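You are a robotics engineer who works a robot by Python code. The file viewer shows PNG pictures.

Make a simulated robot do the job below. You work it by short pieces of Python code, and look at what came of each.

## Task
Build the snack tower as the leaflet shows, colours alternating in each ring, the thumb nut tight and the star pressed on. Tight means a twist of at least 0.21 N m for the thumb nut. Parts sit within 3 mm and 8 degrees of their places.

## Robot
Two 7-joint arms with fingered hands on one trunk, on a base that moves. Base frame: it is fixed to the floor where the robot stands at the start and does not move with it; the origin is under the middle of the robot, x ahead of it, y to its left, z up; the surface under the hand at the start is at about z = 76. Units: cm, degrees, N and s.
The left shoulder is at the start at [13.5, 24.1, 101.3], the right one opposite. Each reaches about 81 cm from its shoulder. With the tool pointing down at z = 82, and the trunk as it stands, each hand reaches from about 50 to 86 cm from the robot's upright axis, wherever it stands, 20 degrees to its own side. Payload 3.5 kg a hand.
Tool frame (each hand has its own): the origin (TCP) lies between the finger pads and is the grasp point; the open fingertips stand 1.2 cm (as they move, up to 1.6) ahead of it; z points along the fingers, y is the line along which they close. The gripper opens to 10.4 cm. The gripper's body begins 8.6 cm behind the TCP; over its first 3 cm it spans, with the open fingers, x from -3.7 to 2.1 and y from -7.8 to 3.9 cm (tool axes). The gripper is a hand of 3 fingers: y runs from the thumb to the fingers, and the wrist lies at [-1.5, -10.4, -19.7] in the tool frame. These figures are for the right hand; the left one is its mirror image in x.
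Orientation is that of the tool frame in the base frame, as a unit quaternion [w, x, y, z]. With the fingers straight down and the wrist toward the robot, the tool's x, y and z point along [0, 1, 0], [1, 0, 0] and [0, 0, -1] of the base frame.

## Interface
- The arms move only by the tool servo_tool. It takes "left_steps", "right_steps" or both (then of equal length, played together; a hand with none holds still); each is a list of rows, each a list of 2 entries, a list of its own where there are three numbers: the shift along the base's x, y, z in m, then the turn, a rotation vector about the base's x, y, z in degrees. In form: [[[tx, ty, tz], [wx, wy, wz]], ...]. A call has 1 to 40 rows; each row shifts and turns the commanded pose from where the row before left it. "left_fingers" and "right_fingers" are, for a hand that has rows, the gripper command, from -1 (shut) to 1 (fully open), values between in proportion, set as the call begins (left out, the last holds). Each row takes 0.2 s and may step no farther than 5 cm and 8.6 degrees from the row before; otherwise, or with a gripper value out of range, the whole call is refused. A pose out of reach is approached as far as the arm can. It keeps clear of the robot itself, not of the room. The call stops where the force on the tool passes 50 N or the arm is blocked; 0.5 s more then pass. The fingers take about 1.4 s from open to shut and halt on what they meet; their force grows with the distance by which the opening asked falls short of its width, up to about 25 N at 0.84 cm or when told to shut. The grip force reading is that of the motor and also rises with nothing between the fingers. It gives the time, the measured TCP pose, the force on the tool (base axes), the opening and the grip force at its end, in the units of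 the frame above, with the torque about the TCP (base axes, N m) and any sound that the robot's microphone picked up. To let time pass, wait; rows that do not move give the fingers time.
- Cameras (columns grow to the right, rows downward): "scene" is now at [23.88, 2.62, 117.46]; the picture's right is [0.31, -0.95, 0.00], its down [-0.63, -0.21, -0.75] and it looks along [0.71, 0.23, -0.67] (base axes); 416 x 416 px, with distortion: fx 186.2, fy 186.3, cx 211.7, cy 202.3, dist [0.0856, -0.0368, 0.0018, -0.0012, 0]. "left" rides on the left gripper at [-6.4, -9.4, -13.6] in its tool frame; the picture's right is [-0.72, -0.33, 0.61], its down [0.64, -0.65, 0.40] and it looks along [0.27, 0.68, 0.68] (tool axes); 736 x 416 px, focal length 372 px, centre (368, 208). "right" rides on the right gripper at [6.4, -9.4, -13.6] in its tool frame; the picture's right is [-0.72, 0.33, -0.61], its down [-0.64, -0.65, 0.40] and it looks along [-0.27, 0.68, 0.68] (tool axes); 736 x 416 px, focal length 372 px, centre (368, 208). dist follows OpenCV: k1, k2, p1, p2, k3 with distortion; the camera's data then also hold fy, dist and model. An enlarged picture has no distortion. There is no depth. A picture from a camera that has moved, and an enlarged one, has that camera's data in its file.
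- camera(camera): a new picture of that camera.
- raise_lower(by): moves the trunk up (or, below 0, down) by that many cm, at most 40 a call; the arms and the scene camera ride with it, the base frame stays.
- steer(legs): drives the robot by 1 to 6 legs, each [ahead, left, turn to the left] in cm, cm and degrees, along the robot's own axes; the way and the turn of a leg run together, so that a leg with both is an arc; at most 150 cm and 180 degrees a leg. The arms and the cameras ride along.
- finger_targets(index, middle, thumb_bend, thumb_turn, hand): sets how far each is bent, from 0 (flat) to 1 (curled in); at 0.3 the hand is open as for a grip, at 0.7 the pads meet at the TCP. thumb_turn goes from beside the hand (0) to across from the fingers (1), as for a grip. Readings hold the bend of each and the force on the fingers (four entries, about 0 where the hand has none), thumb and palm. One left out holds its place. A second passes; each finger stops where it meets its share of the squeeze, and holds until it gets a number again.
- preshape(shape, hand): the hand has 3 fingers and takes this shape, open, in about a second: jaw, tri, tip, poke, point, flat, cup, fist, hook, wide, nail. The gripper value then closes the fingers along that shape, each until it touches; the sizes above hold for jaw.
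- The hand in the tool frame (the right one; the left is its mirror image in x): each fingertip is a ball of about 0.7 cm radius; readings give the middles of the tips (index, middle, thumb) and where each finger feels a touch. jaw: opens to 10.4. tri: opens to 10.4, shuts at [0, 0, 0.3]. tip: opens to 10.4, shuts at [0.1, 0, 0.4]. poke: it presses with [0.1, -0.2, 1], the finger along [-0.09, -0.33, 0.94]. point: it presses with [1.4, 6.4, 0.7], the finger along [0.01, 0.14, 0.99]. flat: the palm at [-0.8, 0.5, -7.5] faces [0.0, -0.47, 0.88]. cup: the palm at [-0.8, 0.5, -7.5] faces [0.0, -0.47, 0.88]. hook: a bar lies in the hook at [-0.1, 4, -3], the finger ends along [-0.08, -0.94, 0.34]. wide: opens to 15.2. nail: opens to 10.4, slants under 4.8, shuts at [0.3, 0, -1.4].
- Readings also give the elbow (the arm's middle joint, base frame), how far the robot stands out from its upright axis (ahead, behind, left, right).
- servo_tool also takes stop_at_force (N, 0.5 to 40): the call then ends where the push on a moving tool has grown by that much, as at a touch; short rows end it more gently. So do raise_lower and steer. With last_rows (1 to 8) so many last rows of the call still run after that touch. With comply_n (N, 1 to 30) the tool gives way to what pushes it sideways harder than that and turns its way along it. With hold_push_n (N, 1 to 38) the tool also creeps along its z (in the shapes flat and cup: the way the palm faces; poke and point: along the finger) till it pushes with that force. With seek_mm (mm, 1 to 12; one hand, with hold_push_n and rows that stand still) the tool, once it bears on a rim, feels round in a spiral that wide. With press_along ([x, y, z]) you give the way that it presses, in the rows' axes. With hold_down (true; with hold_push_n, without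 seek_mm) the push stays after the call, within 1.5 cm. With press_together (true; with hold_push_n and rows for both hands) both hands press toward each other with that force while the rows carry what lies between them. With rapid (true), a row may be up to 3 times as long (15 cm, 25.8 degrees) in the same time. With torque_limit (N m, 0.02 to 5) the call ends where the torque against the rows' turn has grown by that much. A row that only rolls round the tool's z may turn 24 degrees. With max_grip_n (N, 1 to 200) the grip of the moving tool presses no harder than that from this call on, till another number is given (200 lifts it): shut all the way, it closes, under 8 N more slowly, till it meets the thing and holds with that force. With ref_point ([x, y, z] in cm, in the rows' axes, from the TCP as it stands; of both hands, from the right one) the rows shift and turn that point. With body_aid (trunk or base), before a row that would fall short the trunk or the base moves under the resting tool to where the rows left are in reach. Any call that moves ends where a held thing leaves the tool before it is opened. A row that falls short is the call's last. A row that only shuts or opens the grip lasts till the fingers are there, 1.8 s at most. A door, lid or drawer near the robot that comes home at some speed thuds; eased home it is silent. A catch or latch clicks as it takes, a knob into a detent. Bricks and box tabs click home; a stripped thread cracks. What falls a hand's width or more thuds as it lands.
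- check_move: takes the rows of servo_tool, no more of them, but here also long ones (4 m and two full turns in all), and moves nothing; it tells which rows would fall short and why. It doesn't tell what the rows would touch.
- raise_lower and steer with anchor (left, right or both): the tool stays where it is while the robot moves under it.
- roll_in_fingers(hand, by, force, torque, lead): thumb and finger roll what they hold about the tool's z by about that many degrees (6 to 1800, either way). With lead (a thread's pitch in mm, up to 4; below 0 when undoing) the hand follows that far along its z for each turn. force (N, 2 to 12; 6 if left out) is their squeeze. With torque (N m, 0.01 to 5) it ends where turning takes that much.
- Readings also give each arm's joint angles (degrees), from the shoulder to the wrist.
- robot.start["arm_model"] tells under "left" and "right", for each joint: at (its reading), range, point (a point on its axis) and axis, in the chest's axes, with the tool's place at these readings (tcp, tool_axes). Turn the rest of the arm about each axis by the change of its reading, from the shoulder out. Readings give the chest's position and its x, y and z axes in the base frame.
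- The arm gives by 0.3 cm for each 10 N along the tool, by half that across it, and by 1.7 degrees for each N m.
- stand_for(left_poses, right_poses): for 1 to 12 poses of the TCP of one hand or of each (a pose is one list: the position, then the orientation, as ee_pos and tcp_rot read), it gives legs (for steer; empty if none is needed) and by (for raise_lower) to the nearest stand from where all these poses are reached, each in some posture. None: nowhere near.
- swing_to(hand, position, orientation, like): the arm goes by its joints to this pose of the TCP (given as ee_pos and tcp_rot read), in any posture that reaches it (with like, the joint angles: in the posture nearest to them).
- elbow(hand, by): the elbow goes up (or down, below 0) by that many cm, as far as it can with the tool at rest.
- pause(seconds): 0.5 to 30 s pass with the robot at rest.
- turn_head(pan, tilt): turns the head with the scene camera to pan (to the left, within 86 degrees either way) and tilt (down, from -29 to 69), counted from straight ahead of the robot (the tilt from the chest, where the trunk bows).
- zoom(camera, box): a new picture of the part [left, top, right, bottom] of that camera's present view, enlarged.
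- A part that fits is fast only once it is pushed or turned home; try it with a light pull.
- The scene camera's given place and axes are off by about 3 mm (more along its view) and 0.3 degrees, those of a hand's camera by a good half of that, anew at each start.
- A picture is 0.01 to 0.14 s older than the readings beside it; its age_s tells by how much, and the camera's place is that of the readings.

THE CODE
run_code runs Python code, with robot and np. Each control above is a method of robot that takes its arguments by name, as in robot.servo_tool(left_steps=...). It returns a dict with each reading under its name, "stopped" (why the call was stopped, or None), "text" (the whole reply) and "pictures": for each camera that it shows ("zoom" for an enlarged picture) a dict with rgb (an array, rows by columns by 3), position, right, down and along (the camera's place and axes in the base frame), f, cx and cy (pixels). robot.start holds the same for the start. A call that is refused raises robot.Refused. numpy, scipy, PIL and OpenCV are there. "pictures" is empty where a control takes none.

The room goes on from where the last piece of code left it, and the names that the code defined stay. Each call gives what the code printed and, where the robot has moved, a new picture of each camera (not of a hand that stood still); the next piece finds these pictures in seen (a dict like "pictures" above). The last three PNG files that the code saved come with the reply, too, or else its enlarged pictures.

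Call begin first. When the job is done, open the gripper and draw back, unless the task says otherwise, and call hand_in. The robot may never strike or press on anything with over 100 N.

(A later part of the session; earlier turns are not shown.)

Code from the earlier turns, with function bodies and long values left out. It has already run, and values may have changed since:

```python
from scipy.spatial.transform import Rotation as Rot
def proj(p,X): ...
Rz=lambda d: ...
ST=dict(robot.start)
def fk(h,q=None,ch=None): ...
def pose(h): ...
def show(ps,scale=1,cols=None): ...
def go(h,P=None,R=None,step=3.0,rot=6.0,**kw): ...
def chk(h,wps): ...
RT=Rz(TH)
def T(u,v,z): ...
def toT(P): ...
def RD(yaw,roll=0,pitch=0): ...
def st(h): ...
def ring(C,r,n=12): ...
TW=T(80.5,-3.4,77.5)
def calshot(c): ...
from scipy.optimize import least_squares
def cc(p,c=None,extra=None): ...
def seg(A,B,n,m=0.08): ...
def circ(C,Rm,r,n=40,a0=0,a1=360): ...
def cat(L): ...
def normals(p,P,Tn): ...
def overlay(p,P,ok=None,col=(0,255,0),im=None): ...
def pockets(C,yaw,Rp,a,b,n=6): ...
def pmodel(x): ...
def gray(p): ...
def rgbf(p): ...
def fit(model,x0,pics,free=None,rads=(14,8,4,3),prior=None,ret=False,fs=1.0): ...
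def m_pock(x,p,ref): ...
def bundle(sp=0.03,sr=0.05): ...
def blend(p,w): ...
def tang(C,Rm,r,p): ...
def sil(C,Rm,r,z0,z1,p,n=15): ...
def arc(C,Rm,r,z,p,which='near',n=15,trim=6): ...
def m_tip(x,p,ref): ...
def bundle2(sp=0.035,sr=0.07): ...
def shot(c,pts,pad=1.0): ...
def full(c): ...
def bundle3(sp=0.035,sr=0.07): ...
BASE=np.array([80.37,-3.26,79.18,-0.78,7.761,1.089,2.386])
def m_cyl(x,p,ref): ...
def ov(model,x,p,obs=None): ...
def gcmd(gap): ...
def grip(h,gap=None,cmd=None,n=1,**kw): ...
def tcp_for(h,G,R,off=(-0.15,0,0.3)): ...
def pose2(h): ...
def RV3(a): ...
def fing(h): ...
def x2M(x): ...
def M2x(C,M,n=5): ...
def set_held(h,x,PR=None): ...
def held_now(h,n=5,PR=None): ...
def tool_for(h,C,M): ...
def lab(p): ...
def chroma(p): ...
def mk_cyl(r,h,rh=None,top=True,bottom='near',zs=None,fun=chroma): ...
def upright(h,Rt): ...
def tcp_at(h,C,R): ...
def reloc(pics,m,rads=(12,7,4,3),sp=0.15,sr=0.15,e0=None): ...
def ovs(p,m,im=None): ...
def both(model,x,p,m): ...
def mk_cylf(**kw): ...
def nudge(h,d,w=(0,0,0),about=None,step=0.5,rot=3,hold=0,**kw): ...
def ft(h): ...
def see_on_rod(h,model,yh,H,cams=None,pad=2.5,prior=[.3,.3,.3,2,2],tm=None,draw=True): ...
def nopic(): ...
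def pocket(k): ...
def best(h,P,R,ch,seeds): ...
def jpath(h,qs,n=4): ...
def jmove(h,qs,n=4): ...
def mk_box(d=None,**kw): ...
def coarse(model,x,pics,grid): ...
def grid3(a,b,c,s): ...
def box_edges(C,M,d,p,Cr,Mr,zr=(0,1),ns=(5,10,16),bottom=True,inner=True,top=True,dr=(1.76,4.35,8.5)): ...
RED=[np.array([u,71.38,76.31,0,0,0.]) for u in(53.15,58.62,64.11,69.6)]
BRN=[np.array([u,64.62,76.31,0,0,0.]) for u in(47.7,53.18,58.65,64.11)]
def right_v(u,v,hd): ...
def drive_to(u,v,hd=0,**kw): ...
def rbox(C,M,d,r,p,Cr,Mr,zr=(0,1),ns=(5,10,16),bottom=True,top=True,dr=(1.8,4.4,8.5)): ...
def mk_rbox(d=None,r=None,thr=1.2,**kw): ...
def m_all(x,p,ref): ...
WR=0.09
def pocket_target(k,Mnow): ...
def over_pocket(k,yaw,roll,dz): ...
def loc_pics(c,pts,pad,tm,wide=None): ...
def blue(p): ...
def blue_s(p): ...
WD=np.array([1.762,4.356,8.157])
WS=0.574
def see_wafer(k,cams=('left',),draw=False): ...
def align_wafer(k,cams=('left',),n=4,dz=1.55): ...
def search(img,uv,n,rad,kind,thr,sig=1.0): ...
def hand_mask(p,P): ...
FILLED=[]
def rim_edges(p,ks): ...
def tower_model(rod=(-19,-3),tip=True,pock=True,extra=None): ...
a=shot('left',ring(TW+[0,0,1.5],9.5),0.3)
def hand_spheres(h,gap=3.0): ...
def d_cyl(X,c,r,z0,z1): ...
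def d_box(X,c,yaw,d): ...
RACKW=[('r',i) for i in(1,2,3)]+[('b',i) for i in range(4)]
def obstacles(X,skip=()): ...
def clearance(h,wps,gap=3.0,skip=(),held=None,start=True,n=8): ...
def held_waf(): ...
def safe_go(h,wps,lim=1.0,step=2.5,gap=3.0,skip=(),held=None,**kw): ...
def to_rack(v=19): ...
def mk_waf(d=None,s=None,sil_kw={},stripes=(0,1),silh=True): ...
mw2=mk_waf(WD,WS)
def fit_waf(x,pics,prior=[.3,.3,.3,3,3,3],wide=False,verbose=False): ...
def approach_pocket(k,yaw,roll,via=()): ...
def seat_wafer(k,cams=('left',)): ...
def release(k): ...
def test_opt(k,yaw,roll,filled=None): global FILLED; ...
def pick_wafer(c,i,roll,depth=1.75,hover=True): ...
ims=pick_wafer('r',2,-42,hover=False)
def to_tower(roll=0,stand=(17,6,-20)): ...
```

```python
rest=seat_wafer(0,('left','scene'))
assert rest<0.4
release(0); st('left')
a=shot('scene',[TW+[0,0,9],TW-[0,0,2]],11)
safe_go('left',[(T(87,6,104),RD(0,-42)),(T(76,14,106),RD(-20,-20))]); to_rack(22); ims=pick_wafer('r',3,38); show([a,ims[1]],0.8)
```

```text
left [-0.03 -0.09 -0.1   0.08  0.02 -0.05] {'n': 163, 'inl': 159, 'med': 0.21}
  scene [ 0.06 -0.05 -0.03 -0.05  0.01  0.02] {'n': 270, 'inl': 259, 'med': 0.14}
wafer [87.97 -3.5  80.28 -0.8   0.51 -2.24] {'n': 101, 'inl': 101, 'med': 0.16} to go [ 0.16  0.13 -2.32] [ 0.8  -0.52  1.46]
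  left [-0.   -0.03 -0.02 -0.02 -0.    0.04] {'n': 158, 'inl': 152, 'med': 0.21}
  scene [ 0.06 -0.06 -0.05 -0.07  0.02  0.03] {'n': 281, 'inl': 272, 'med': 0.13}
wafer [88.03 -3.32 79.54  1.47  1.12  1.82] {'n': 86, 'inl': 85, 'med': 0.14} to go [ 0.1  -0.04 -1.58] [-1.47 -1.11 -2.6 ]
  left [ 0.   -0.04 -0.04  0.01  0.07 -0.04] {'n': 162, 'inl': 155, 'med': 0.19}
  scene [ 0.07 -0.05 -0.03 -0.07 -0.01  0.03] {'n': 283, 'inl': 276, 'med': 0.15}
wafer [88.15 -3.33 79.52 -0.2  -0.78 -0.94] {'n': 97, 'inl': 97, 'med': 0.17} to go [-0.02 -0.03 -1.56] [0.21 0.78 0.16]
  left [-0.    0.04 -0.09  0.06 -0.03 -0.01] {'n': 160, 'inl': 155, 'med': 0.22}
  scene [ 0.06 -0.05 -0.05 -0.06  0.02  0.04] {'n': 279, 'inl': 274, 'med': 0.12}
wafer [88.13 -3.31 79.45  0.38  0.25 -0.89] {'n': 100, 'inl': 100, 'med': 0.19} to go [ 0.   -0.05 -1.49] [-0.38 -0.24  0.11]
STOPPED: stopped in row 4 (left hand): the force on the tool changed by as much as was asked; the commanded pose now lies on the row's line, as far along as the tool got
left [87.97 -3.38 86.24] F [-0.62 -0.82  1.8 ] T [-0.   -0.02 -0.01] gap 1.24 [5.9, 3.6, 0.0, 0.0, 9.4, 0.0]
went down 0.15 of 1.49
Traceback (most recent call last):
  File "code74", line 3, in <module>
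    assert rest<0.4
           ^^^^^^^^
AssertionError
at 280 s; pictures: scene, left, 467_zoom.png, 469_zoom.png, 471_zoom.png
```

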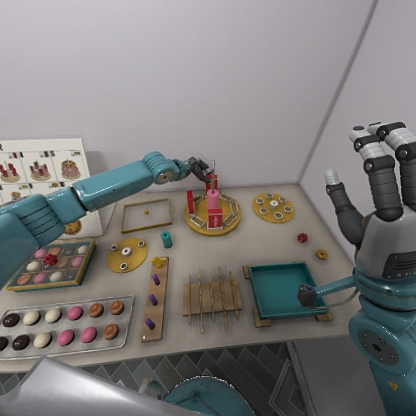

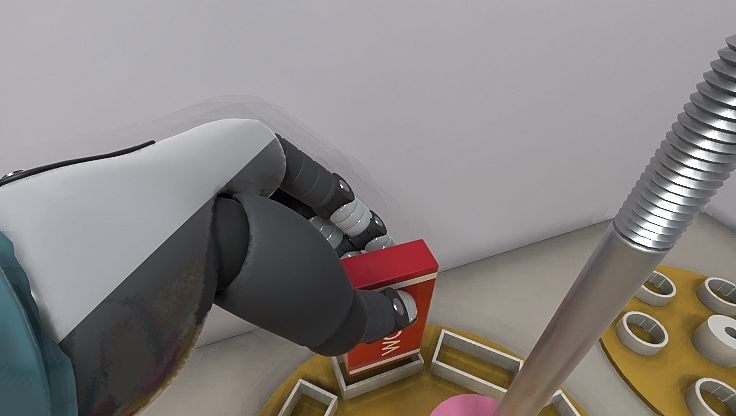

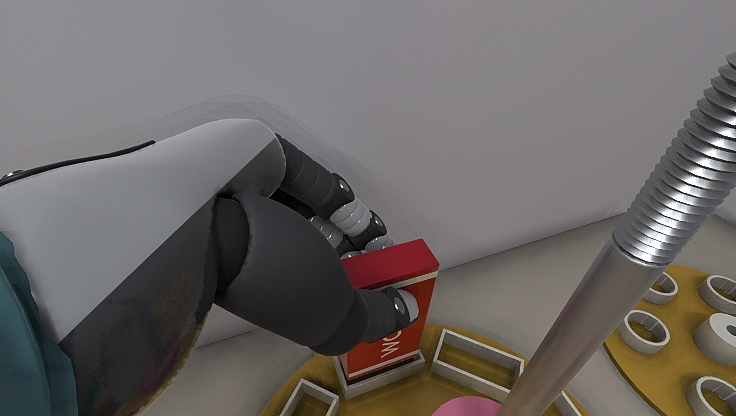

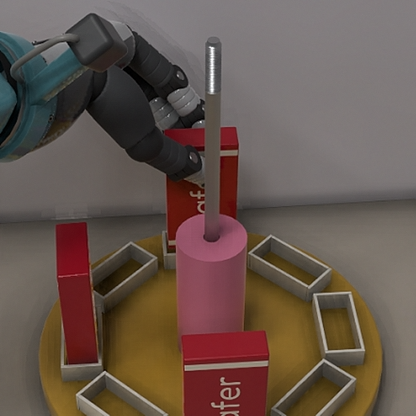

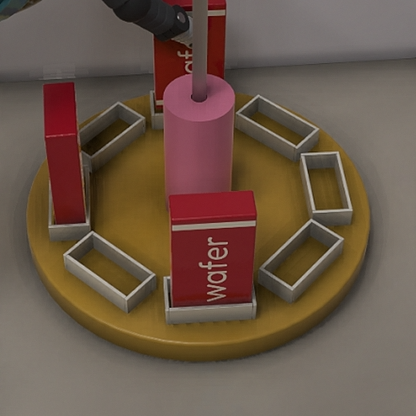

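```python
def align_wafer(k,cams=('left',),n=7,dz=1.5):
    for i in range(n):
        x,d,w,info=see_wafer(k,cams)
        assert info['inl']>35 and np.abs(d[:2]).max()<0.8
        okw=np.abs(w[:2]).max()<1.0 and abs(w[2])<0.7
        if np.hypot(d[0],d[1])<0.05 and okw and d[2]>-1.9: break
        nudge('left',[d[0],d[1],d[2]+dz],[0,0,0] if okw else 0.8*w,about=T(*x[:3]),hold=2)
    return x,d,w
_loc=loc_pics
def loc_pics(c,pts,pad,tm,wide=None,say=False):
    a=shot(c,pts,pad); b=shot(c,ring(TW+[0,0,1.5],9.5) if wide is None else wide,0.3)
    k=0.15 if c!='scene' else 0.3
    e,info=reloc([a,b],tm,sp=k,sr=k,rads=(16,10,6,3))
    if say or np.abs(e).max()>0.3 or info['inl']<60: print(' ',c,e,info)
    return cc(a,e)
def seat_wafer(k,cams=('left','scene')):
    for t in range(4):
        x,d,w=align_wafer(k,cams)
        z0=pose('left')[0][2]
        r=nudge('left',[0,0,d[2]-0.5],step=0.12,stop_at_force=2.5); ft('left')
        dz=z0-pose('left')[0][2]; print('went down',round(dz,2),'of',round(-d[2],2))
        if -d[2]-dz<0.35: break
        nudge('left',[0,0,0.3],hold=2)
    return -d[2]-dz
nudge('left',[0,0,0.3],hold=2)
rest=seat_wafer(0); nopic()
assert rest<0.4
release(0); st('left')
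a=shot('scene',[TW+[0,0,9],TW-[0,0,2]],11)
safe_go('left',[(T(87,6,104),RD(0,-42)),(T(76,14,106),RD(-20,-20))]); to_rack(22); ims=pick_wafer('r',3,38); show([a,ims[1]],0.8)
```

```text
wafer [88.22 -3.52 79.57 -1.8  -0.9  -2.9 ] {'n': 92, 'inl': 91, 'med': 0.19} to go [-0.09  0.15 -1.61] [1.81 0.89 2.12]
wafer [88.15 -3.17 79.69  0.79 -0.62 -0.82] {'n': 67, 'inl': 65, 'med': 0.19} to go [-0.02 -0.19 -1.73] [-0.79  0.62  0.04]
wafer [88.13 -3.56 79.32 -0.46 -0.19 -1.31] {'n': 100, 'inl': 99, 'med': 0.22} to go [ 0.    0.19 -1.36] [0.47 0.19 0.53]
wafer [88.13 -3.43 79.41 -0.4  -0.05 -1.36] {'n': 99, 'inl': 98, 'med': 0.19} to go [-0.    0.06 -1.45] [0.4  0.05 0.58]
wafer [88.2  -3.34 79.35  0.09  0.09 -1.19] {'n': 68, 'inl': 67, 'med': 0.14} to go [-0.07 -0.03 -1.39] [-0.1  -0.09  0.41]
wafer [88.01 -3.25 79.6   1.    0.14 -0.2 ] {'n': 84, 'inl': 83, 'med': 0.18} to go [ 0.12 -0.12 -1.64] [-1.01 -0.13 -0.58]
wafer [88.1  -3.29 79.48  0.24 -0.01 -0.43] {'n': 100, 'inl': 100, 'med': 0.18} to go [ 0.03 -0.08 -1.52] [-0.24  0.01 -0.35]
STOPPED: stopped in row 4 (left hand): the force on the tool changed by as much as was asked; the commanded pose now lies on the row's line, as far along as the tool got
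left [88.11 -3.32 86.1 ] F [-0.04 -0.3   0.1 ] T [-0.02  0.   -0.03] gap 1.29 [6.1, 4.2, 0.0, 0.0, 10.3, 0.0]
went down 0.18 of 1.52
wafer [88.25 -3.48 79.59 -0.5  -0.93 -1.49] {'n': 94, 'inl': 94, 'med': 0.17} to go [-0.12  0.11 -1.63] [0.5  0.93 0.71]
wafer [88.09 -3.4  79.47  0.   -0.44 -0.97] {'n': 95, 'inl': 94, 'med': 0.18} to go [ 0.04  0.03 -1.51] [0.   0.44 0.19]
wafer [88.21 -3.33 79.46  0.07 -0.48 -1.1 ] {'n': 90, 'inl': 90, 'med': 0.19} to go [-0.07 -0.04 -1.5 ] [-0.06  0.48  0.32]
wafer [88.12 -3.3  79.44  0.11 -0.45 -0.95] {'n': 94, 'inl': 94, 'med': 0.14} to go [ 0.01 -0.07 -1.48] [-0.11  0.45  0.17]
wafer [88.1  -3.39 79.45  0.04 -0.51 -0.98] {'n': 99, 'inl': 98, 'med': 0.16} to go [ 0.03  0.03 -1.49] [-0.04  0.51  0.2 ]
STOPPED: stopped in row 15 (left hand): the force on the tool changed by as much as was asked; the commanded pose now lies on the row's line, as far along as the tool got
left [88.07 -3.46 84.84] F [-0.31 -0.06  0.8 ] T [-0.01 -0.03  0.  ] gap 1.3 [6.4, 3.6, 0.0, 0.0, 10.1, 0.0]
went down 1.54 of 1.49
left T [88.01 -3.35 97.78] rv [-42.5  -0.5  -1.1] F [0.6, 0.5, -0.1] gap 2.78 grip 0.1 q [ 79  39 -59  87  53 -53  78] elb [ 61.8  33.5 104.7] wr [ 77.6  11.3 111.1]
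base now (table) [17.01 21.97] 4.799999999999999
pick clear [('b3', 1.2), ('leaflet', 5.2), ('b2', 5.3)]
rack [69.64 71.29 76.52 -0.14  0.13 -0.  ] {'n': 51, 'inl': 50, 'med': 0.09}
left gap 1.46 grip 10.0 ff [6.0, 3.2, 0.0, 0.1, 9.2, 0.0] tips [[-0.77, 1.28, 0.42], [1.01, 1.39, 0.41], [-0.01, -1.48, 0.31]] F [0.2, -0.9, 0.1]
held [69.62 71.31 89.01 -0.06  0.01 -0.02] [69.52 70.94 88.99 -1.39  0.39 -0.32] {'n': 50, 'inl': 50, 'med': 0.11}
at 317 s; pictures: scene, right, left, v042.png, v043.png
```

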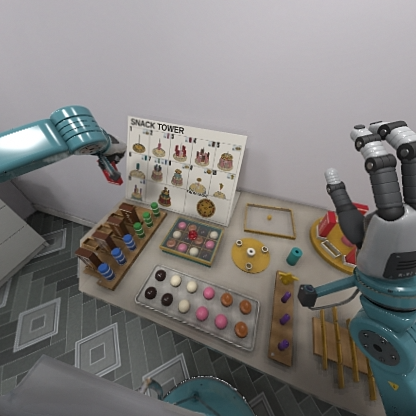

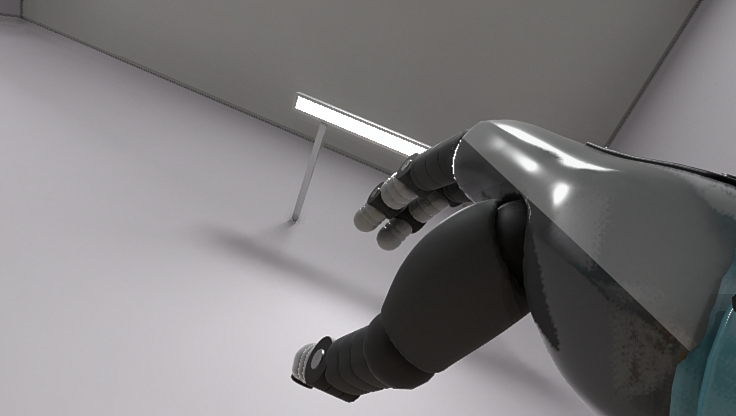

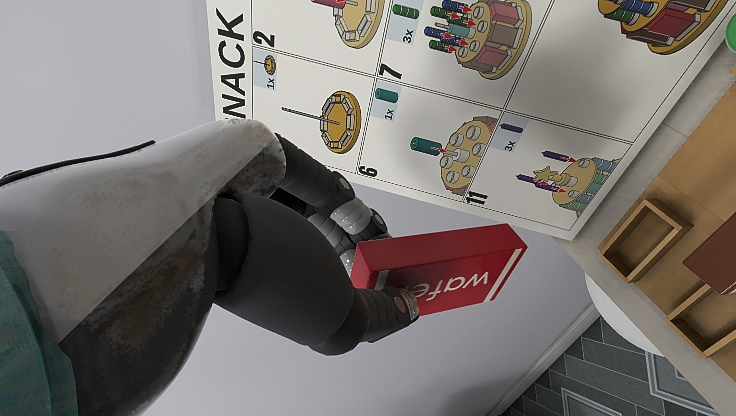

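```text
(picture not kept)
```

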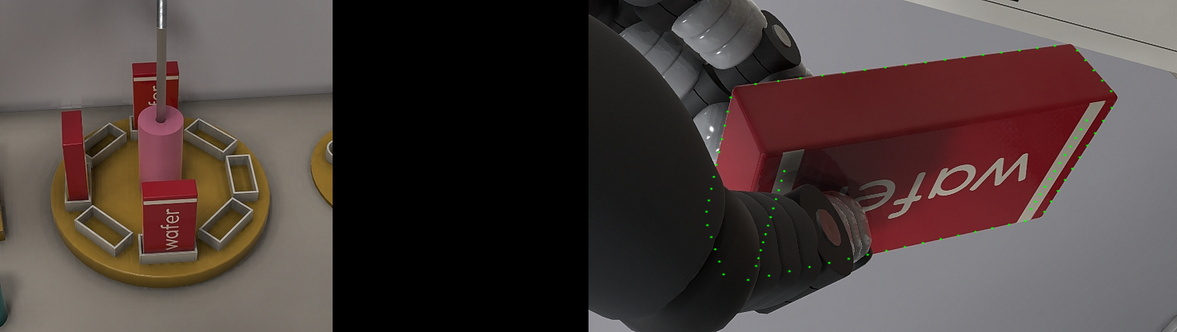

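```python
def align_wafer(k,cams=('left',),n=10,dz=1.5):
    for i in range(n):
        x,d,w,info=see_wafer(k,cams)
        assert info['inl']>35 and np.abs(d[:2]).max()<0.8
        okw=np.abs(w[:2]).max()<1.0 and abs(w[2])<0.7
        if np.hypot(d[0],d[1])<0.05 and okw and d[2]>-1.9: break
        g=0.9 if i==0 else 0.65
        nudge('left',[g*d[0],g*d[1],(d[2]+dz) if abs(d[2]+dz)>0.15 else 0],[0,0,0] if okw else g*w,about=T(*x[:3]),hold=2)
    return x,d,w
to_tower(38); approach_pocket(6,-90,38,via=[(T(74,4,111),RD(-70,38)),(T(80,-11,110),RD(-90,38))])
x,d,w,info=see_wafer(6,('left','scene'),draw=True)
rest=seat_wafer(6)
assert rest<0.4
release(6); st('left')
```

```text
base now (table) [16.98  6.16] -20.0
path [('base', 3.2), ('rod', 3.3), ('pink', 3.7)] seat [('pink', 1.7), ('w4', 3.0), ('rod', 3.3)]
left T [ 80.12 -11.01  87.18] rv [ 30.3 -32.  -86.3] F [0.4, 0.3, -0.2] gap 1.26 grip 10.0 q [ 84  28 -84  92  38 -47  -5] elb [ 62.9  27.1 104.4] wr [ 68.6  -0.3 103. ]
wafer [ 80.45 -11.11  80.24  -0.99  -0.01 -89.04] {'n': 81, 'inl': 81, 'med': 0.28} to go [-0.19  0.09 -2.28] [ 0.64 -0.63 -1.73]
wafer [ 80.55 -11.19  80.14  -0.97  -1.88 -88.57] {'n': 90, 'inl': 90, 'med': 0.13} to go [-0.28  0.17 -2.18] [ 1.82  0.57 -2.2 ]
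wafer [ 80.35 -11.11  79.51   0.24  -0.46 -90.79] {'n': 86, 'inl': 86, 'med': 0.11} to go [-0.09  0.09 -1.55] [0.14 0.45 0.01]
wafer [ 80.26 -10.99  79.51   0.15  -0.26 -90.66] {'n': 92, 'inl': 92, 'med': 0.14} to go [ 0.01 -0.03 -1.55] [ 0.07  0.26 -0.12]
STOPPED: stopped in row 18 (left hand): the force on the tool changed by as much as was asked; the commanded pose now lies on the row's line, as far along as the tool got
left [ 79.8  -11.1   84.69] F [0.74 0.2  0.2 ] T [-0.06 -0.01  0.01] gap 1.36 [5.3, 3.7, 0.0, 0.0, 9.0, 0.0]
went down 1.68 of 1.55
left T [ 79.91 -10.91  97.66] rv [ 30.9 -30.7 -88.6] F [0.0, 0.0, 0.2] gap 2.91 grip 0.1 q [ 96  28 -80  94  55 -56 -13] elb [ 64.1  27.  110.5] wr [ 69.   -0.3 114.1]
at 341 s; pictures: scene, right, left, v044.png
```

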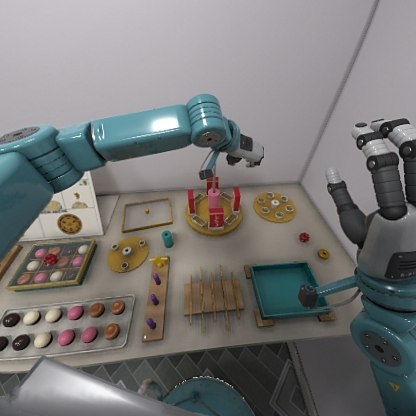

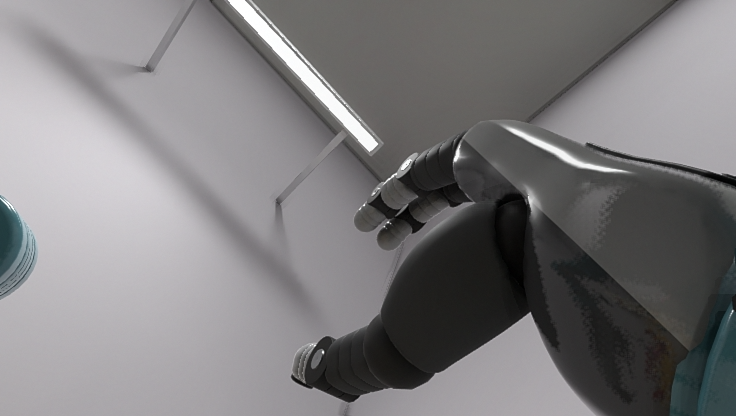

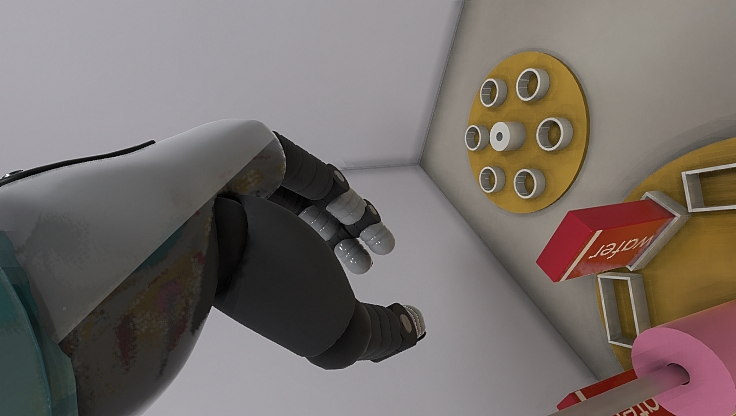

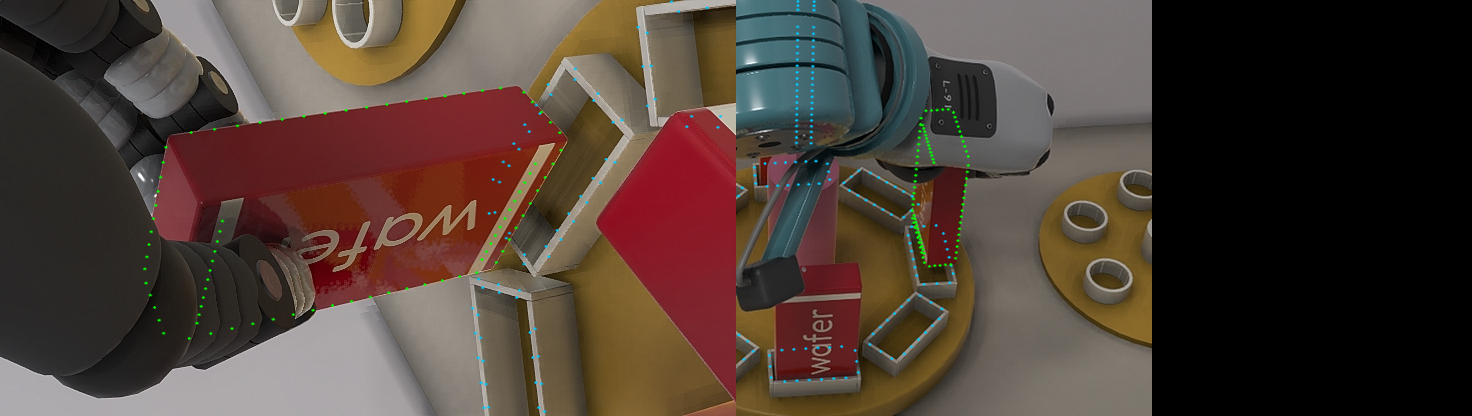

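```python
safe_go('left',[(T(80,-11,107),RD(-90,38)),(T(72,8,109),RD(-60,15))]); to_rack(15); ims=pick_wafer('b',0,0)
to_tower(0); approach_pocket(3,-45,0)
x,d,w,info=see_wafer(3,('left','scene'),draw=True)
```

```text
base now (table) [17.03 15.09] 5.299999999999999
pick clear [('b1', 0.7), ('roll1', 3.4), ('roll0', 4.0)]
rack [47.79 64.51 76.65  0.49 -0.79  0.07] {'n': 46, 'inl': 43, 'med': 0.35}
left gap 1.36 grip 10.1 ff [5.8, 3.1, 0.0, 0.0, 8.8, 0.1] tips [[-0.48, 1.28, 0.4], [1.03, 1.23, 0.39], [-0.02, -1.52, 0.26]] F [0.0, 0.7, -0.5]
held [47.74 64.31 89.04  0.05  0.01  0.08] [47.47 64.38 89.04  0.59  1.69  1.22] {'n': 59, 'inl': 59, 'med': 0.07}
base now (table) [17.33  5.78] -20.200000000000003
path [('w4', 1.4), ('w2', 1.4), ('base', 3.2)] seat [('w4', 1.7), ('w2', 1.8), ('pink', 2.0)]
left T [74.83  2.26 87.3 ] rv [ -0.9  -1.4 -47.1] F [0.9, 0.5, -0.7] gap 1.28 grip 9.8 q [ 80  49 -74 110  55 -62  36] elb [ 60.3  37.9 105.3] wr [ 68.6  11.2 106.9]
wafer [ 75.13   2.33  80.59  -0.77  -0.24 -47.14] {'n': 92, 'inl': 92, 'med': 0.15} to go [-0.17 -0.02 -2.63] [ 0.78 -0.08  1.36]
at 368 s; pictures: scene, left, v045.png
```

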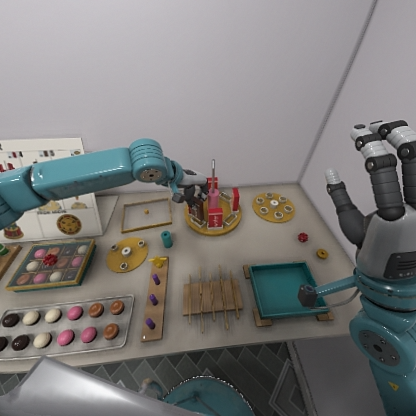

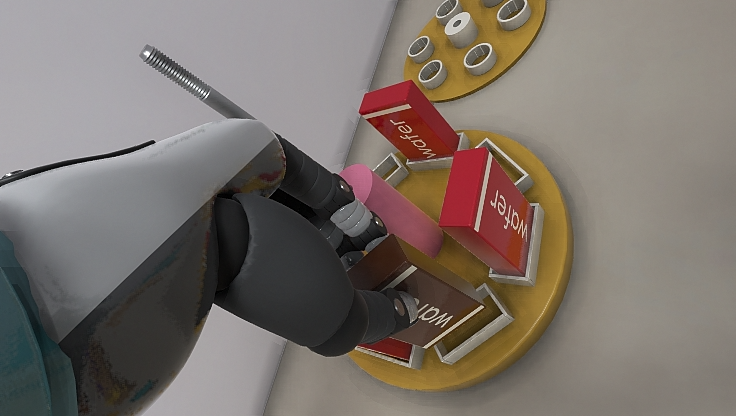

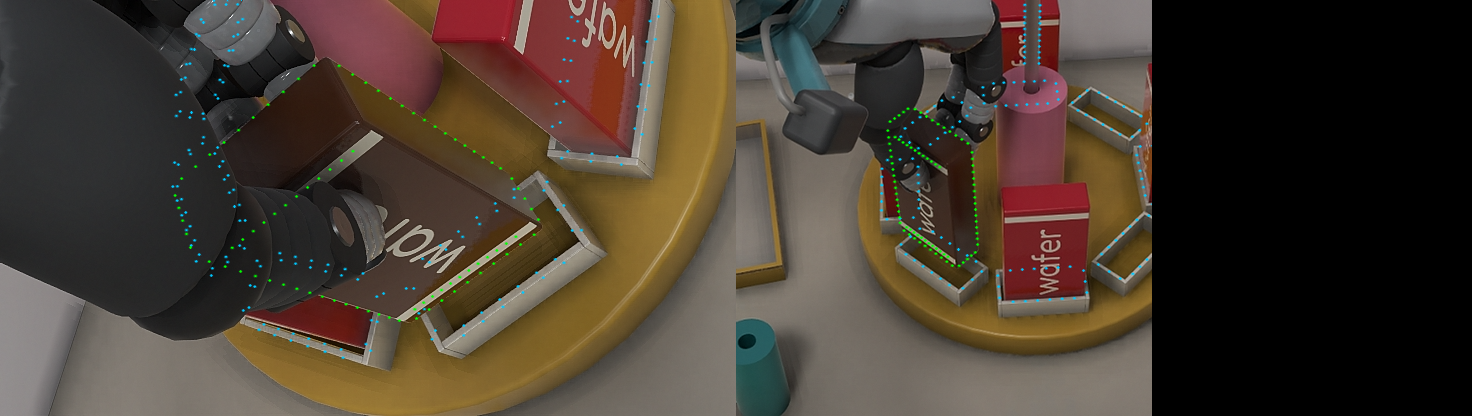

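```python
HOLD={'left':None,'right':None}   # spheres of the held thing in tool axes
OCC={}
def visible(p,P,hands=True):
    o=p['position']; D=P-o; L=np.linalg.norm(D,axis=1); U=D/L[:,None]; vis=np.ones(len(P),bool)
    if hands:
        for h in('left','right'):
            Ph,R=pose(h); S=hand_spheres(h,ST[h+'_finger_gap']); 
            if p.get('cam')==h: S=S[:-9]
            if HOLD[h] is not None: S=np.vstack([S,HOLD[h]])
            Cc=S[:,:3]@R.T+Ph; rr=S[:,3]
            _,_,pts=fk(h); fa=np.array([pts[3]+(pts[5]-pts[3])*t for t in np.linspace(0,1,8)]+[pts[1]+(pts[3]-pts[1])*t for t in np.linspace(0,1,6)])
            Cc=np.vstack([Cc,fa]); rr=np.r_[rr,np.full(len(fa),4.5)]
            V=Cc-o; t=U@V.T; d2=(V**2).sum(1)[None]-t**2
            vis&=~((d2<rr[None]**2)&(t>0)&(t<L[:,None]-0.3)).any(1)
    s=np.r_[np.arange(0.25,6,0.25),np.arange(6,24,0.5)]
    X=((P[:,None,:]-U[:,None,:]*s[None,:,None]).reshape(-1,3))@RT
    dm=d_cyl(X,BASE,2.0,78,86.7)
    for k in FILLED: dm=np.minimum(dm,d_box(X,toT(pocket(k)[0]),pocket(k)[1],[1.75,4.35,8.2]))
    for f in OCC.values(): dm=np.minimum(dm,f(X))
    vis&=~((dm.reshape(len(P),-1)<0)&(s[None]<L[:,None])).any(1)
    return vis
def culled(m):
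    def m2(p):
        L=[]
        for P,Tn,a,b,c in m(p):
            v=visible(p,P)
            if v.any(): L.append((P[v],Tn[v],a,b,c))
        return L
    return m2
tmw=culled(tower_model(rod=(-11,-3)))
def brown(i,k,yaw,roll,v,via=(),stand=(17,6,-20)):
    to_rack(v); ims=pick_wafer('b',i,roll); HOLD['left']=held_waf()
    to_tower(roll,stand); approach_pocket(k,yaw,roll,via=via)
    return see_wafer(k,('left','scene'),draw=True)
def finish(k):
    rest=seat_wafer(k); assert rest<0.4
    release(k); HOLD['left']=None; st('left')
HOLD['left']=held_waf(); finish(3)
x=brown(1,5,45,0,17,via=[(T(68,2,102),RD(10))],stand=(17,5,-20))
```

```text
wafer [ 75.12   2.33  80.61  -0.62  -0.42 -47.13] {'n': 104, 'inl': 103, 'med': 0.16} to go [-0.16 -0.03 -2.65] [0.71 0.15 1.35]
wafer [ 74.92   2.35  79.43   0.19   0.03 -46.08] {'n': 98, 'inl': 98, 'med': 0.2} to go [ 0.03 -0.05 -1.47] [-0.18  0.04  0.3 ]
wafer [ 74.91   2.35  79.43   0.09   0.07 -46.14] {'n': 99, 'inl': 99, 'med': 0.25} to go [ 0.04 -0.05 -1.47] [-0.1  -0.03  0.36]
wafer [ 75.02   2.24  79.43   0.14  -0.11 -45.82] {'n': 98, 'inl': 96, 'med': 0.14} to go [-0.06  0.07 -1.47] [-0.08  0.15  0.04]
wafer [ 75.03   2.24  79.4    0.08   0.01 -45.91] {'n': 94, 'inl': 94, 'med': 0.16} to go [-0.07  0.07 -1.44] [-0.08  0.02  0.13]
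wafer [ 74.87   2.36  79.4   -0.15   0.89 -46.63] {'n': 97, 'inl': 95, 'med': 0.23} to go [ 0.09 -0.06 -1.44] [-0.2  -0.85  0.86]
wafer [ 74.89   2.38  79.41  -0.43   0.12 -46.32] {'n': 98, 'inl': 95, 'med': 0.28} to go [ 0.07 -0.08 -1.45] [ 0.34 -0.27  0.54]
wafer [ 74.89   2.29  79.35  -0.58   0.27 -46.37] {'n': 92, 'inl': 92, 'med': 0.27} to go [ 0.07  0.01 -1.39] [ 0.42 -0.46  0.59]
wafer [ 75.     2.29  79.34  -0.44   0.17 -46.29] {'n': 94, 'inl': 93, 'med': 0.3} to go [-0.04  0.02 -1.38] [ 0.33 -0.32  0.51]
STOPPED: stopped in row 15 (left hand): the force on the tool changed by as much as was asked; the commanded pose now lies on the row's line, as far along as the tool got
left [74.59  2.13 84.81] F [0.13 0.18 1.2 ] T [-0.02  0.   -0.01] gap 1.29 [6.8, 3.3, 0.0, 0.0, 10.0, 0.0]
went down 1.3 of 1.38
left T [74.57  2.04 97.87] rv [ -0.5  -1.7 -45.6] F [0.7, -0.1, 0.6] gap 2.98 grip 0.0 q [ 91  48 -69 112  66 -74  37] elb [ 61.5  37.2 109.9] wr [ 68.   10.9 117.2]
base now (table) [16.25 16.94] 5.299999999999999
pick clear [('b2', 0.6), ('roll2', 3.3), ('roll1', 3.9)]
rack [53.26 64.52 76.6   0.42 -0.7   0.71] {'n': 40, 'inl': 38, 'med': 0.44}
left gap 1.17 grip 10.0 ff [6.3, 3.5, 0.0, 0.1, 9.7, 0.0] tips [[-0.53, 1.25, 0.45], [1.03, 1.19, 0.41], [-0.02, -1.68, 0.3]] F [0.0, -1.2, 0.0]
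held [53.24 64.47 89.16  0.04 -0.05  0.75] [53.04 64.37 89.16 -0.36  0.84  1.82] {'n': 56, 'inl': 56, 'med': 0.16}
base now (table) [17.52  4.92] -20.3
path [('w6', 1.4), ('w4', 1.4), ('rod', 3.0)] seat [('w4', 1.7), ('w6', 1.8), ('pink', 1.9)]
left T [74.82 -8.61 87.22] rv [ 0.8 -0.7 42.7] F [0.5, -0.1, 0.0] gap 1.31 grip 9.9 q [ 107    0 -112   69   76  -97  131] elb [ 61.5  11.5 114.9] wr [ 66.2 -14.9 106.8]
wafer [74.94 -8.23 79.45 -1.68  0.78 44.62] {'n': 70, 'inl': 67, 'med': 0.26} to go [-0.13 -0.45 -1.49] [ 1.8  -0.09 -0.41]
at 409 s; pictures: scene, right, left, v046.png
```

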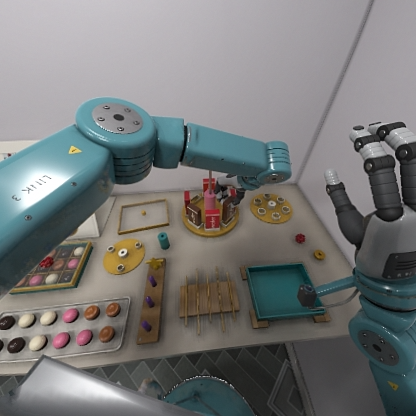

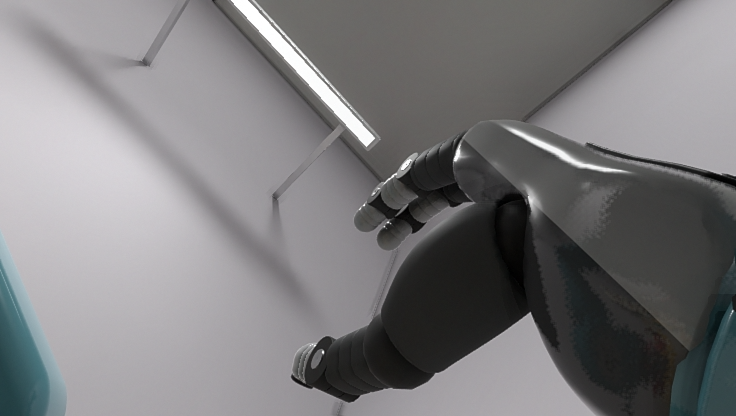

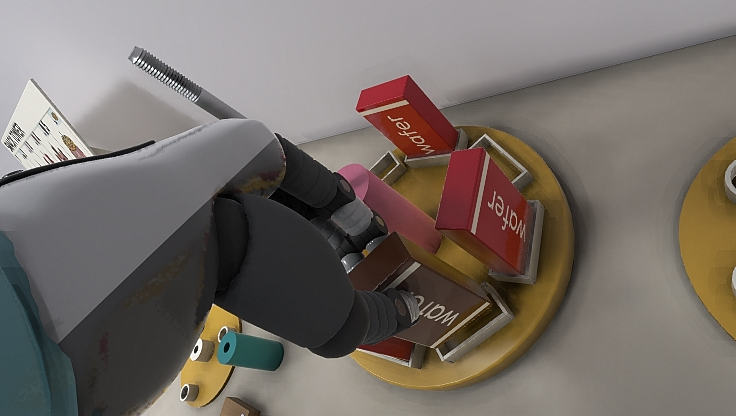

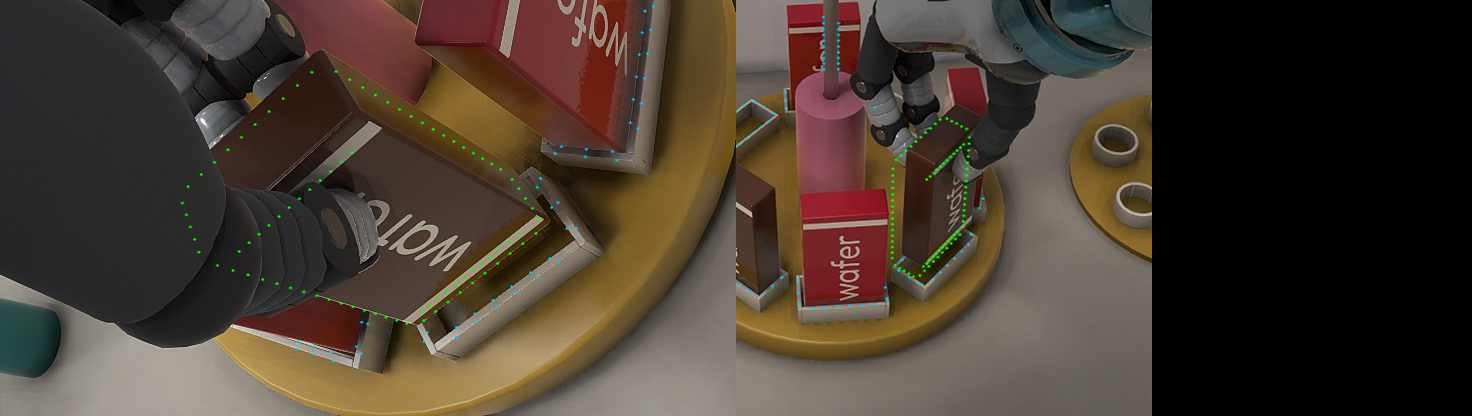

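```python
def see_wafer(k,cams=('left',),draw=False,wide=False):
    PR=pose2('left'); yh=held_now('left',6,PR); C0=T(*yh[:3])
    pics=[loc_pics(c,[C0-[0,0,2.5],C0+[0,0,8.5]],2.8,tmw,say=draw) for c in cams]
    x,info=fit_waf(yh,pics[:1],wide=wide)
    if not wide and (info['inl']<48 or np.abs(x[:3]-yh[:3]).max()>0.35): x,info=fit_waf(yh,pics[:1],wide=True)
    i0=info
    x,info=fit(mw2,x,pics,rads=(3,2,2),prior=[.3,.3,.3,3,3,3])
    if draw: show([both(mw2,x,p,tmw) for p in pics])
    assert abs(x[2]-yh[2])<0.45,(x,yh)
    set_held('left',x,PR)
    Cw,Mw=x2M(x); C,M=pocket_target(k,Mw)
    d=toT(C-Cw); w=toT(Rot.from_matrix(M@Mw.T).as_rotvec(degrees=True))
    print('wafer',i0['inl'],info['inl'],info['med'],'to go',d,w)
    return x,d,w,info
PR=pose2('left'); P,R=PR
set_held('left',M2x(P+R@[0.15,-0.15,6.9],RT@Rz(44),6),PR)
x=see_wafer(5,('left','scene'),draw=True,wide=True)
```

```text
left [ 0.05 -0.17 -0.01 -0.11  0.05 -0.04] {'n': 69, 'inl': 64, 'med': 0.34}
  scene [ 0.08 -0.07  0.11 -0.07  0.01 -0.01] {'n': 121, 'inl': 118, 'med': 0.19}
wafer 57 111 0.15 to go [-0.11  0.06 -2.36] [ 1.04 -0.14 -0.84]
at 409 s; pictures: v047.png
```

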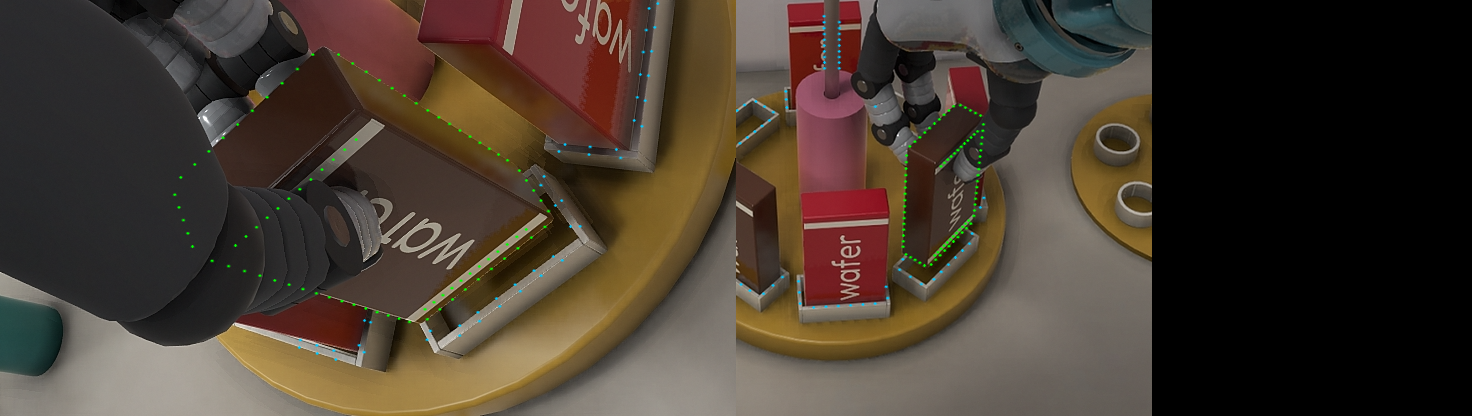

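```python
finish(5)
safe_go('left',[(T(70,0,104),RD(20))])
x=brown(2,7,-45,36,20,via=[(T(76,2,111),RD(-40,36)),(T(85,-9,110),RD(-45,36))],stand=(17.5,4.5,-21))
```

```text
left [ 0.06 -0.16 -0.02 -0.1   0.03 -0.04] {'n': 66, 'inl': 59, 'med': 0.31}
wafer 50 107 0.18 to go [-0.11  0.07 -2.36] [ 1.12 -0.13 -0.81]
  left [-0.04 -0.21  0.09 -0.05  0.02 -0.05] {'n': 54, 'inl': 48, 'med': 0.34}
wafer 48 108 0.19 to go [-0.03  0.06 -1.54] [ 0.29 -0.42  0.16]
  left [-0.68 -0.05  0.17  0.1   1.21 -1.24] {'n': 56, 'inl': 50, 'med': 0.55}
wafer 58 83 0.34 to go [-0.03  0.04 -1.56] [1.77 0.42 0.13]
  left [-0.   -0.15  0.02 -0.04  0.04 -0.07] {'n': 59, 'inl': 50, 'med': 0.41}
wafer 58 100 0.22 to go [ 0.04 -0.02 -1.49] [-0.69 -0.97  0.05]
STOPPED: stopped in row 14 (left hand): the force on the tool changed by as much as was asked; the commanded pose now lies on the row's line, as far along as the tool got
left [74.84 -8.75 84.9 ] F [ 0.76 -0.31  0.7 ] T [-0.01  0.02 -0.01] gap 1.31 [5.5, 4.1, 0.1, 0.0, 9.7, 0.0]
went down 1.39 of 1.49
left T [74.83 -8.76 97.98] rv [ 2.6 -1.  41.9] F [-0.1, -0.5, -0.1] gap 2.95 grip 0.0 q [ 115    0 -103   67   77 -108  122] elb [ 60.8  11.9 119.5] wr [ 66.2 -15.5 117.2]
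base now (table) [16.99 20.38] 4.699999999999999
pick clear [('b3', 0.5), ('roll3', 2.4), ('roll2', 2.6)]
rack [58.61 64.49 76.58  0.2   0.11 -0.07] {'n': 49, 'inl': 48, 'med': 0.23}
left gap 1.19 grip 9.6 ff [6.6, 3.3, 0.0, 0.1, 9.9, 0.0] tips [[-0.55, 1.19, 0.52], [1.05, 1.24, 0.4], [-0.03, -1.67, 0.3]] F [0.5, 0.0, -0.2]
held [58.54 64.57 89.06 -0.09  0.01 -0.13] [58.32 64.54 89.   -0.11  0.86 -0.81] {'n': 57, 'inl': 57, 'med': 0.17}
base now (table) [17.47  4.43] -21.4
path [('w0', 1.4), ('w6', 1.4), ('base', 3.2)] seat [('w6', 1.1), ('pink', 2.0), ('w0', 2.8)]
left T [85.65 -9.13 87.01] rv [ 33.5 -14.4 -43.4] F [-0.6, 0.3, -0.4] gap 1.2 grip 10.5 q [ 102   14 -110   74   43  -65   45] elb [ 64.   16.9 112.6] wr [ 71.   -8.8 103.9]
  left [-0.05  0.11 -0.02 -0.03 -0.04  0.05] {'n': 43, 'inl': 39, 'med': 0.24}
  scene [ 0.06 -0.13  0.19 -0.11  0.    0.02] {'n': 127, 'inl': 126, 'med': 0.23}
wafer 41 76 0.35 to go [ 0.15 -0.14 -2.31] [ 1.42 -3.11  0.69]
at 449 s; pictures: scene, right, left, v048.png
```

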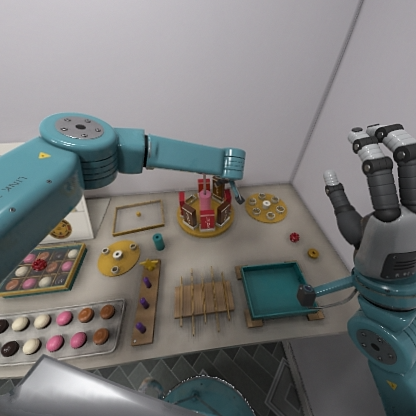

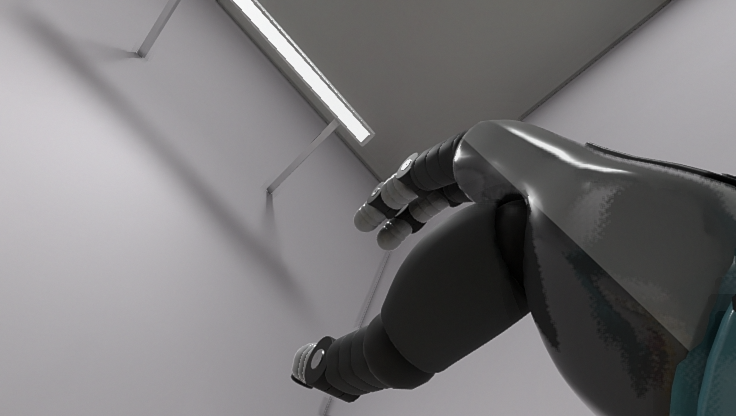

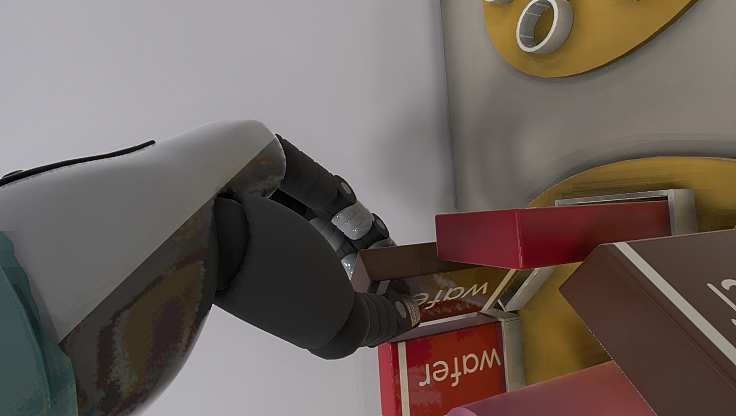

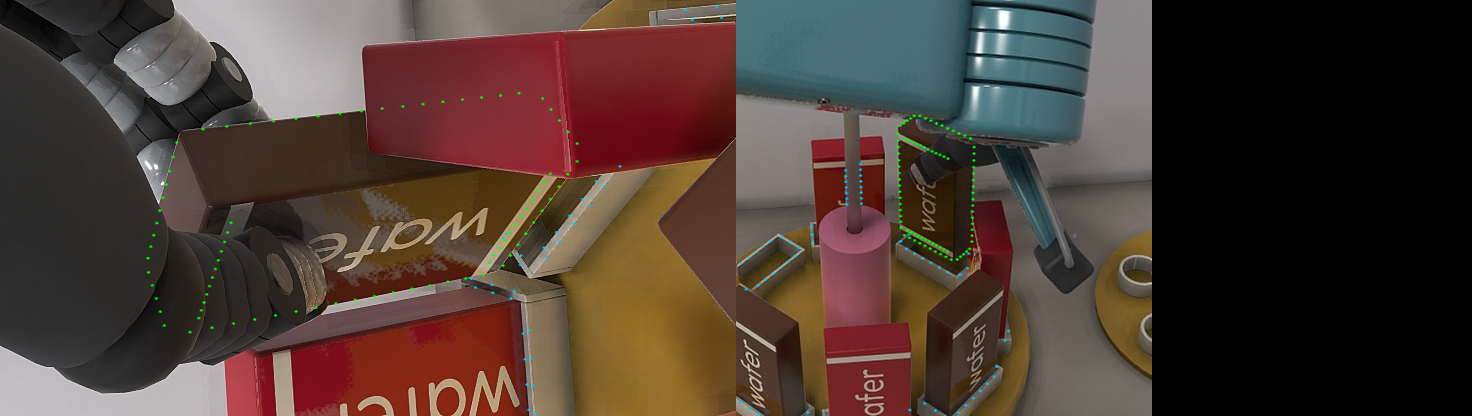

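```python
def reloc(pics,m,rads=(12,7,4,3),sp=0.15,sr=0.15,e0=None):
    e=np.zeros(6) if e0 is None else e0.copy(); M=[m(p) for p in pics]
    for rad in rads:
        obs=[]
        for p,L in zip(pics,M):
            q=cc(p,e); g=[]
            for P,Tn,fun,kind,thr in L:
                uv,n=normals(q,P,Tn); key='_'+fun.__name__
                if key not in p: p[key]=fun(p)
                tg,ok=search(p[key],uv,n,rad,kind,thr,1.5 if kind=='ridge' else 1.0); g.append((tg,n,ok))
            obs.append(g)
        def res(e):
            o=[np.tile(e/np.array([sp]*3+[sr]*3)/8,64)]
            for p,L,g in zip(pics,M,obs):
                q=cc(p,e)
                for l,(tg,n,ok) in zip(L,g): o.append(((proj(q,l[0])-tg)*n).sum(1)[ok])
            return np.concatenate(o)
        s=least_squares(res,e,loss='cauchy',f_scale=max(1,rad/5),x_scale='jac'); e=s.x
    r=s.fun[384:]; info=dict(n=len(r),inl=int((np.abs(r)<1.5).sum()),med=round(float(np.median(np.abs(r))),2) if len(r) else None)
    return e,info
def loc_pics(c,pts,pad,tm,wide=None,say=False):
    a=shot(c,pts,pad); b=shot(c,ring(TW+[0,0,1.5],9.5) if wide is None else wide,0.3)
    sp,sr=(0.08,0.09) if c!='scene' else (0.15,0.15)
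    e,info=reloc([a,b],tm,sp=sp,sr=sr,rads=(12,8,5,3))
    if say or np.abs(e).max()>0.3 or info['inl']<30: print(' ',c,e,info)
    return cc(a,e)
finish(7)
show(shot('scene',[TW+[0,0,9],TW-[0,0,2]],11))
```

```text
wafer 40 74 0.25 to go [ 0.04 -0.16 -2.22] [ 1.16 -2.63  0.51]
  left [-0.02 -0.07 -0.11 -0.03  0.   -0.01] {'n': 30, 'inl': 23, 'med': 0.48}
wafer 30 40 0.13 to go [ 0.16  0.35 -1.75] [1.01 2.32 1.08]
wafer 31 72 0.21 to go [-0.29 -0.   -1.37] [ 1.63  1.12 -0.3 ]
  left [ 0.03  0.07  0.06  0.02 -0.    0.03] {'n': 33, 'inl': 29, 'med': 0.32}
wafer 29 72 0.12 to go [-0.26  0.02 -1.41] [ 1.03  2.43 -0.21]
wafer 30 86 0.17 to go [-0.32 -0.   -1.41] [ 0.11  1.9  -0.24]
  left [-0.05  0.17  0.04 -0.03 -0.03  0.04] {'n': 33, 'inl': 26, 'med': 0.29}
wafer 29 82 0.2 to go [ 0.16 -0.05 -1.32] [-0.68 -1.78  0.78]
wafer 31 84 0.17 to go [ 0.01 -0.04 -1.5 ] [-0.51 -1.01 -0.07]
  left [-0.06 -0.1  -0.08  0.01 -0.02  0.  ] {'n': 27, 'inl': 21, 'med': 0.26}
wafer 31 37 0.26 to go [ 0.99  0.42 -1.53] [ 0.62 -1.4  -1.86]
Traceback (most recent call last):
  File "code81", line 28, in <module>
    finish(7)
    ~~~~~~^^^
  File "code78", line 37, in finish
    rest=seat_wafer(k); assert rest<0.4
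  File "code75", line 19, in seat_wafer
    x,d,w=align_wafer(k,cams)
          ~~~~~~~~~~~^^^^^^^^
  File "code76", line 5, in align_wafer
    assert info['inl']>35 and np.abs(d[:2]).max()<0.8
           ^^^^^^^^^^^^^^^^^^^^^^^^^^^^^^^^^^^^^^^^^^
AssertionError
at 455 s; pictures: scene, left, 905_zoom.png, 907_zoom.png, 909_zoom.png
```

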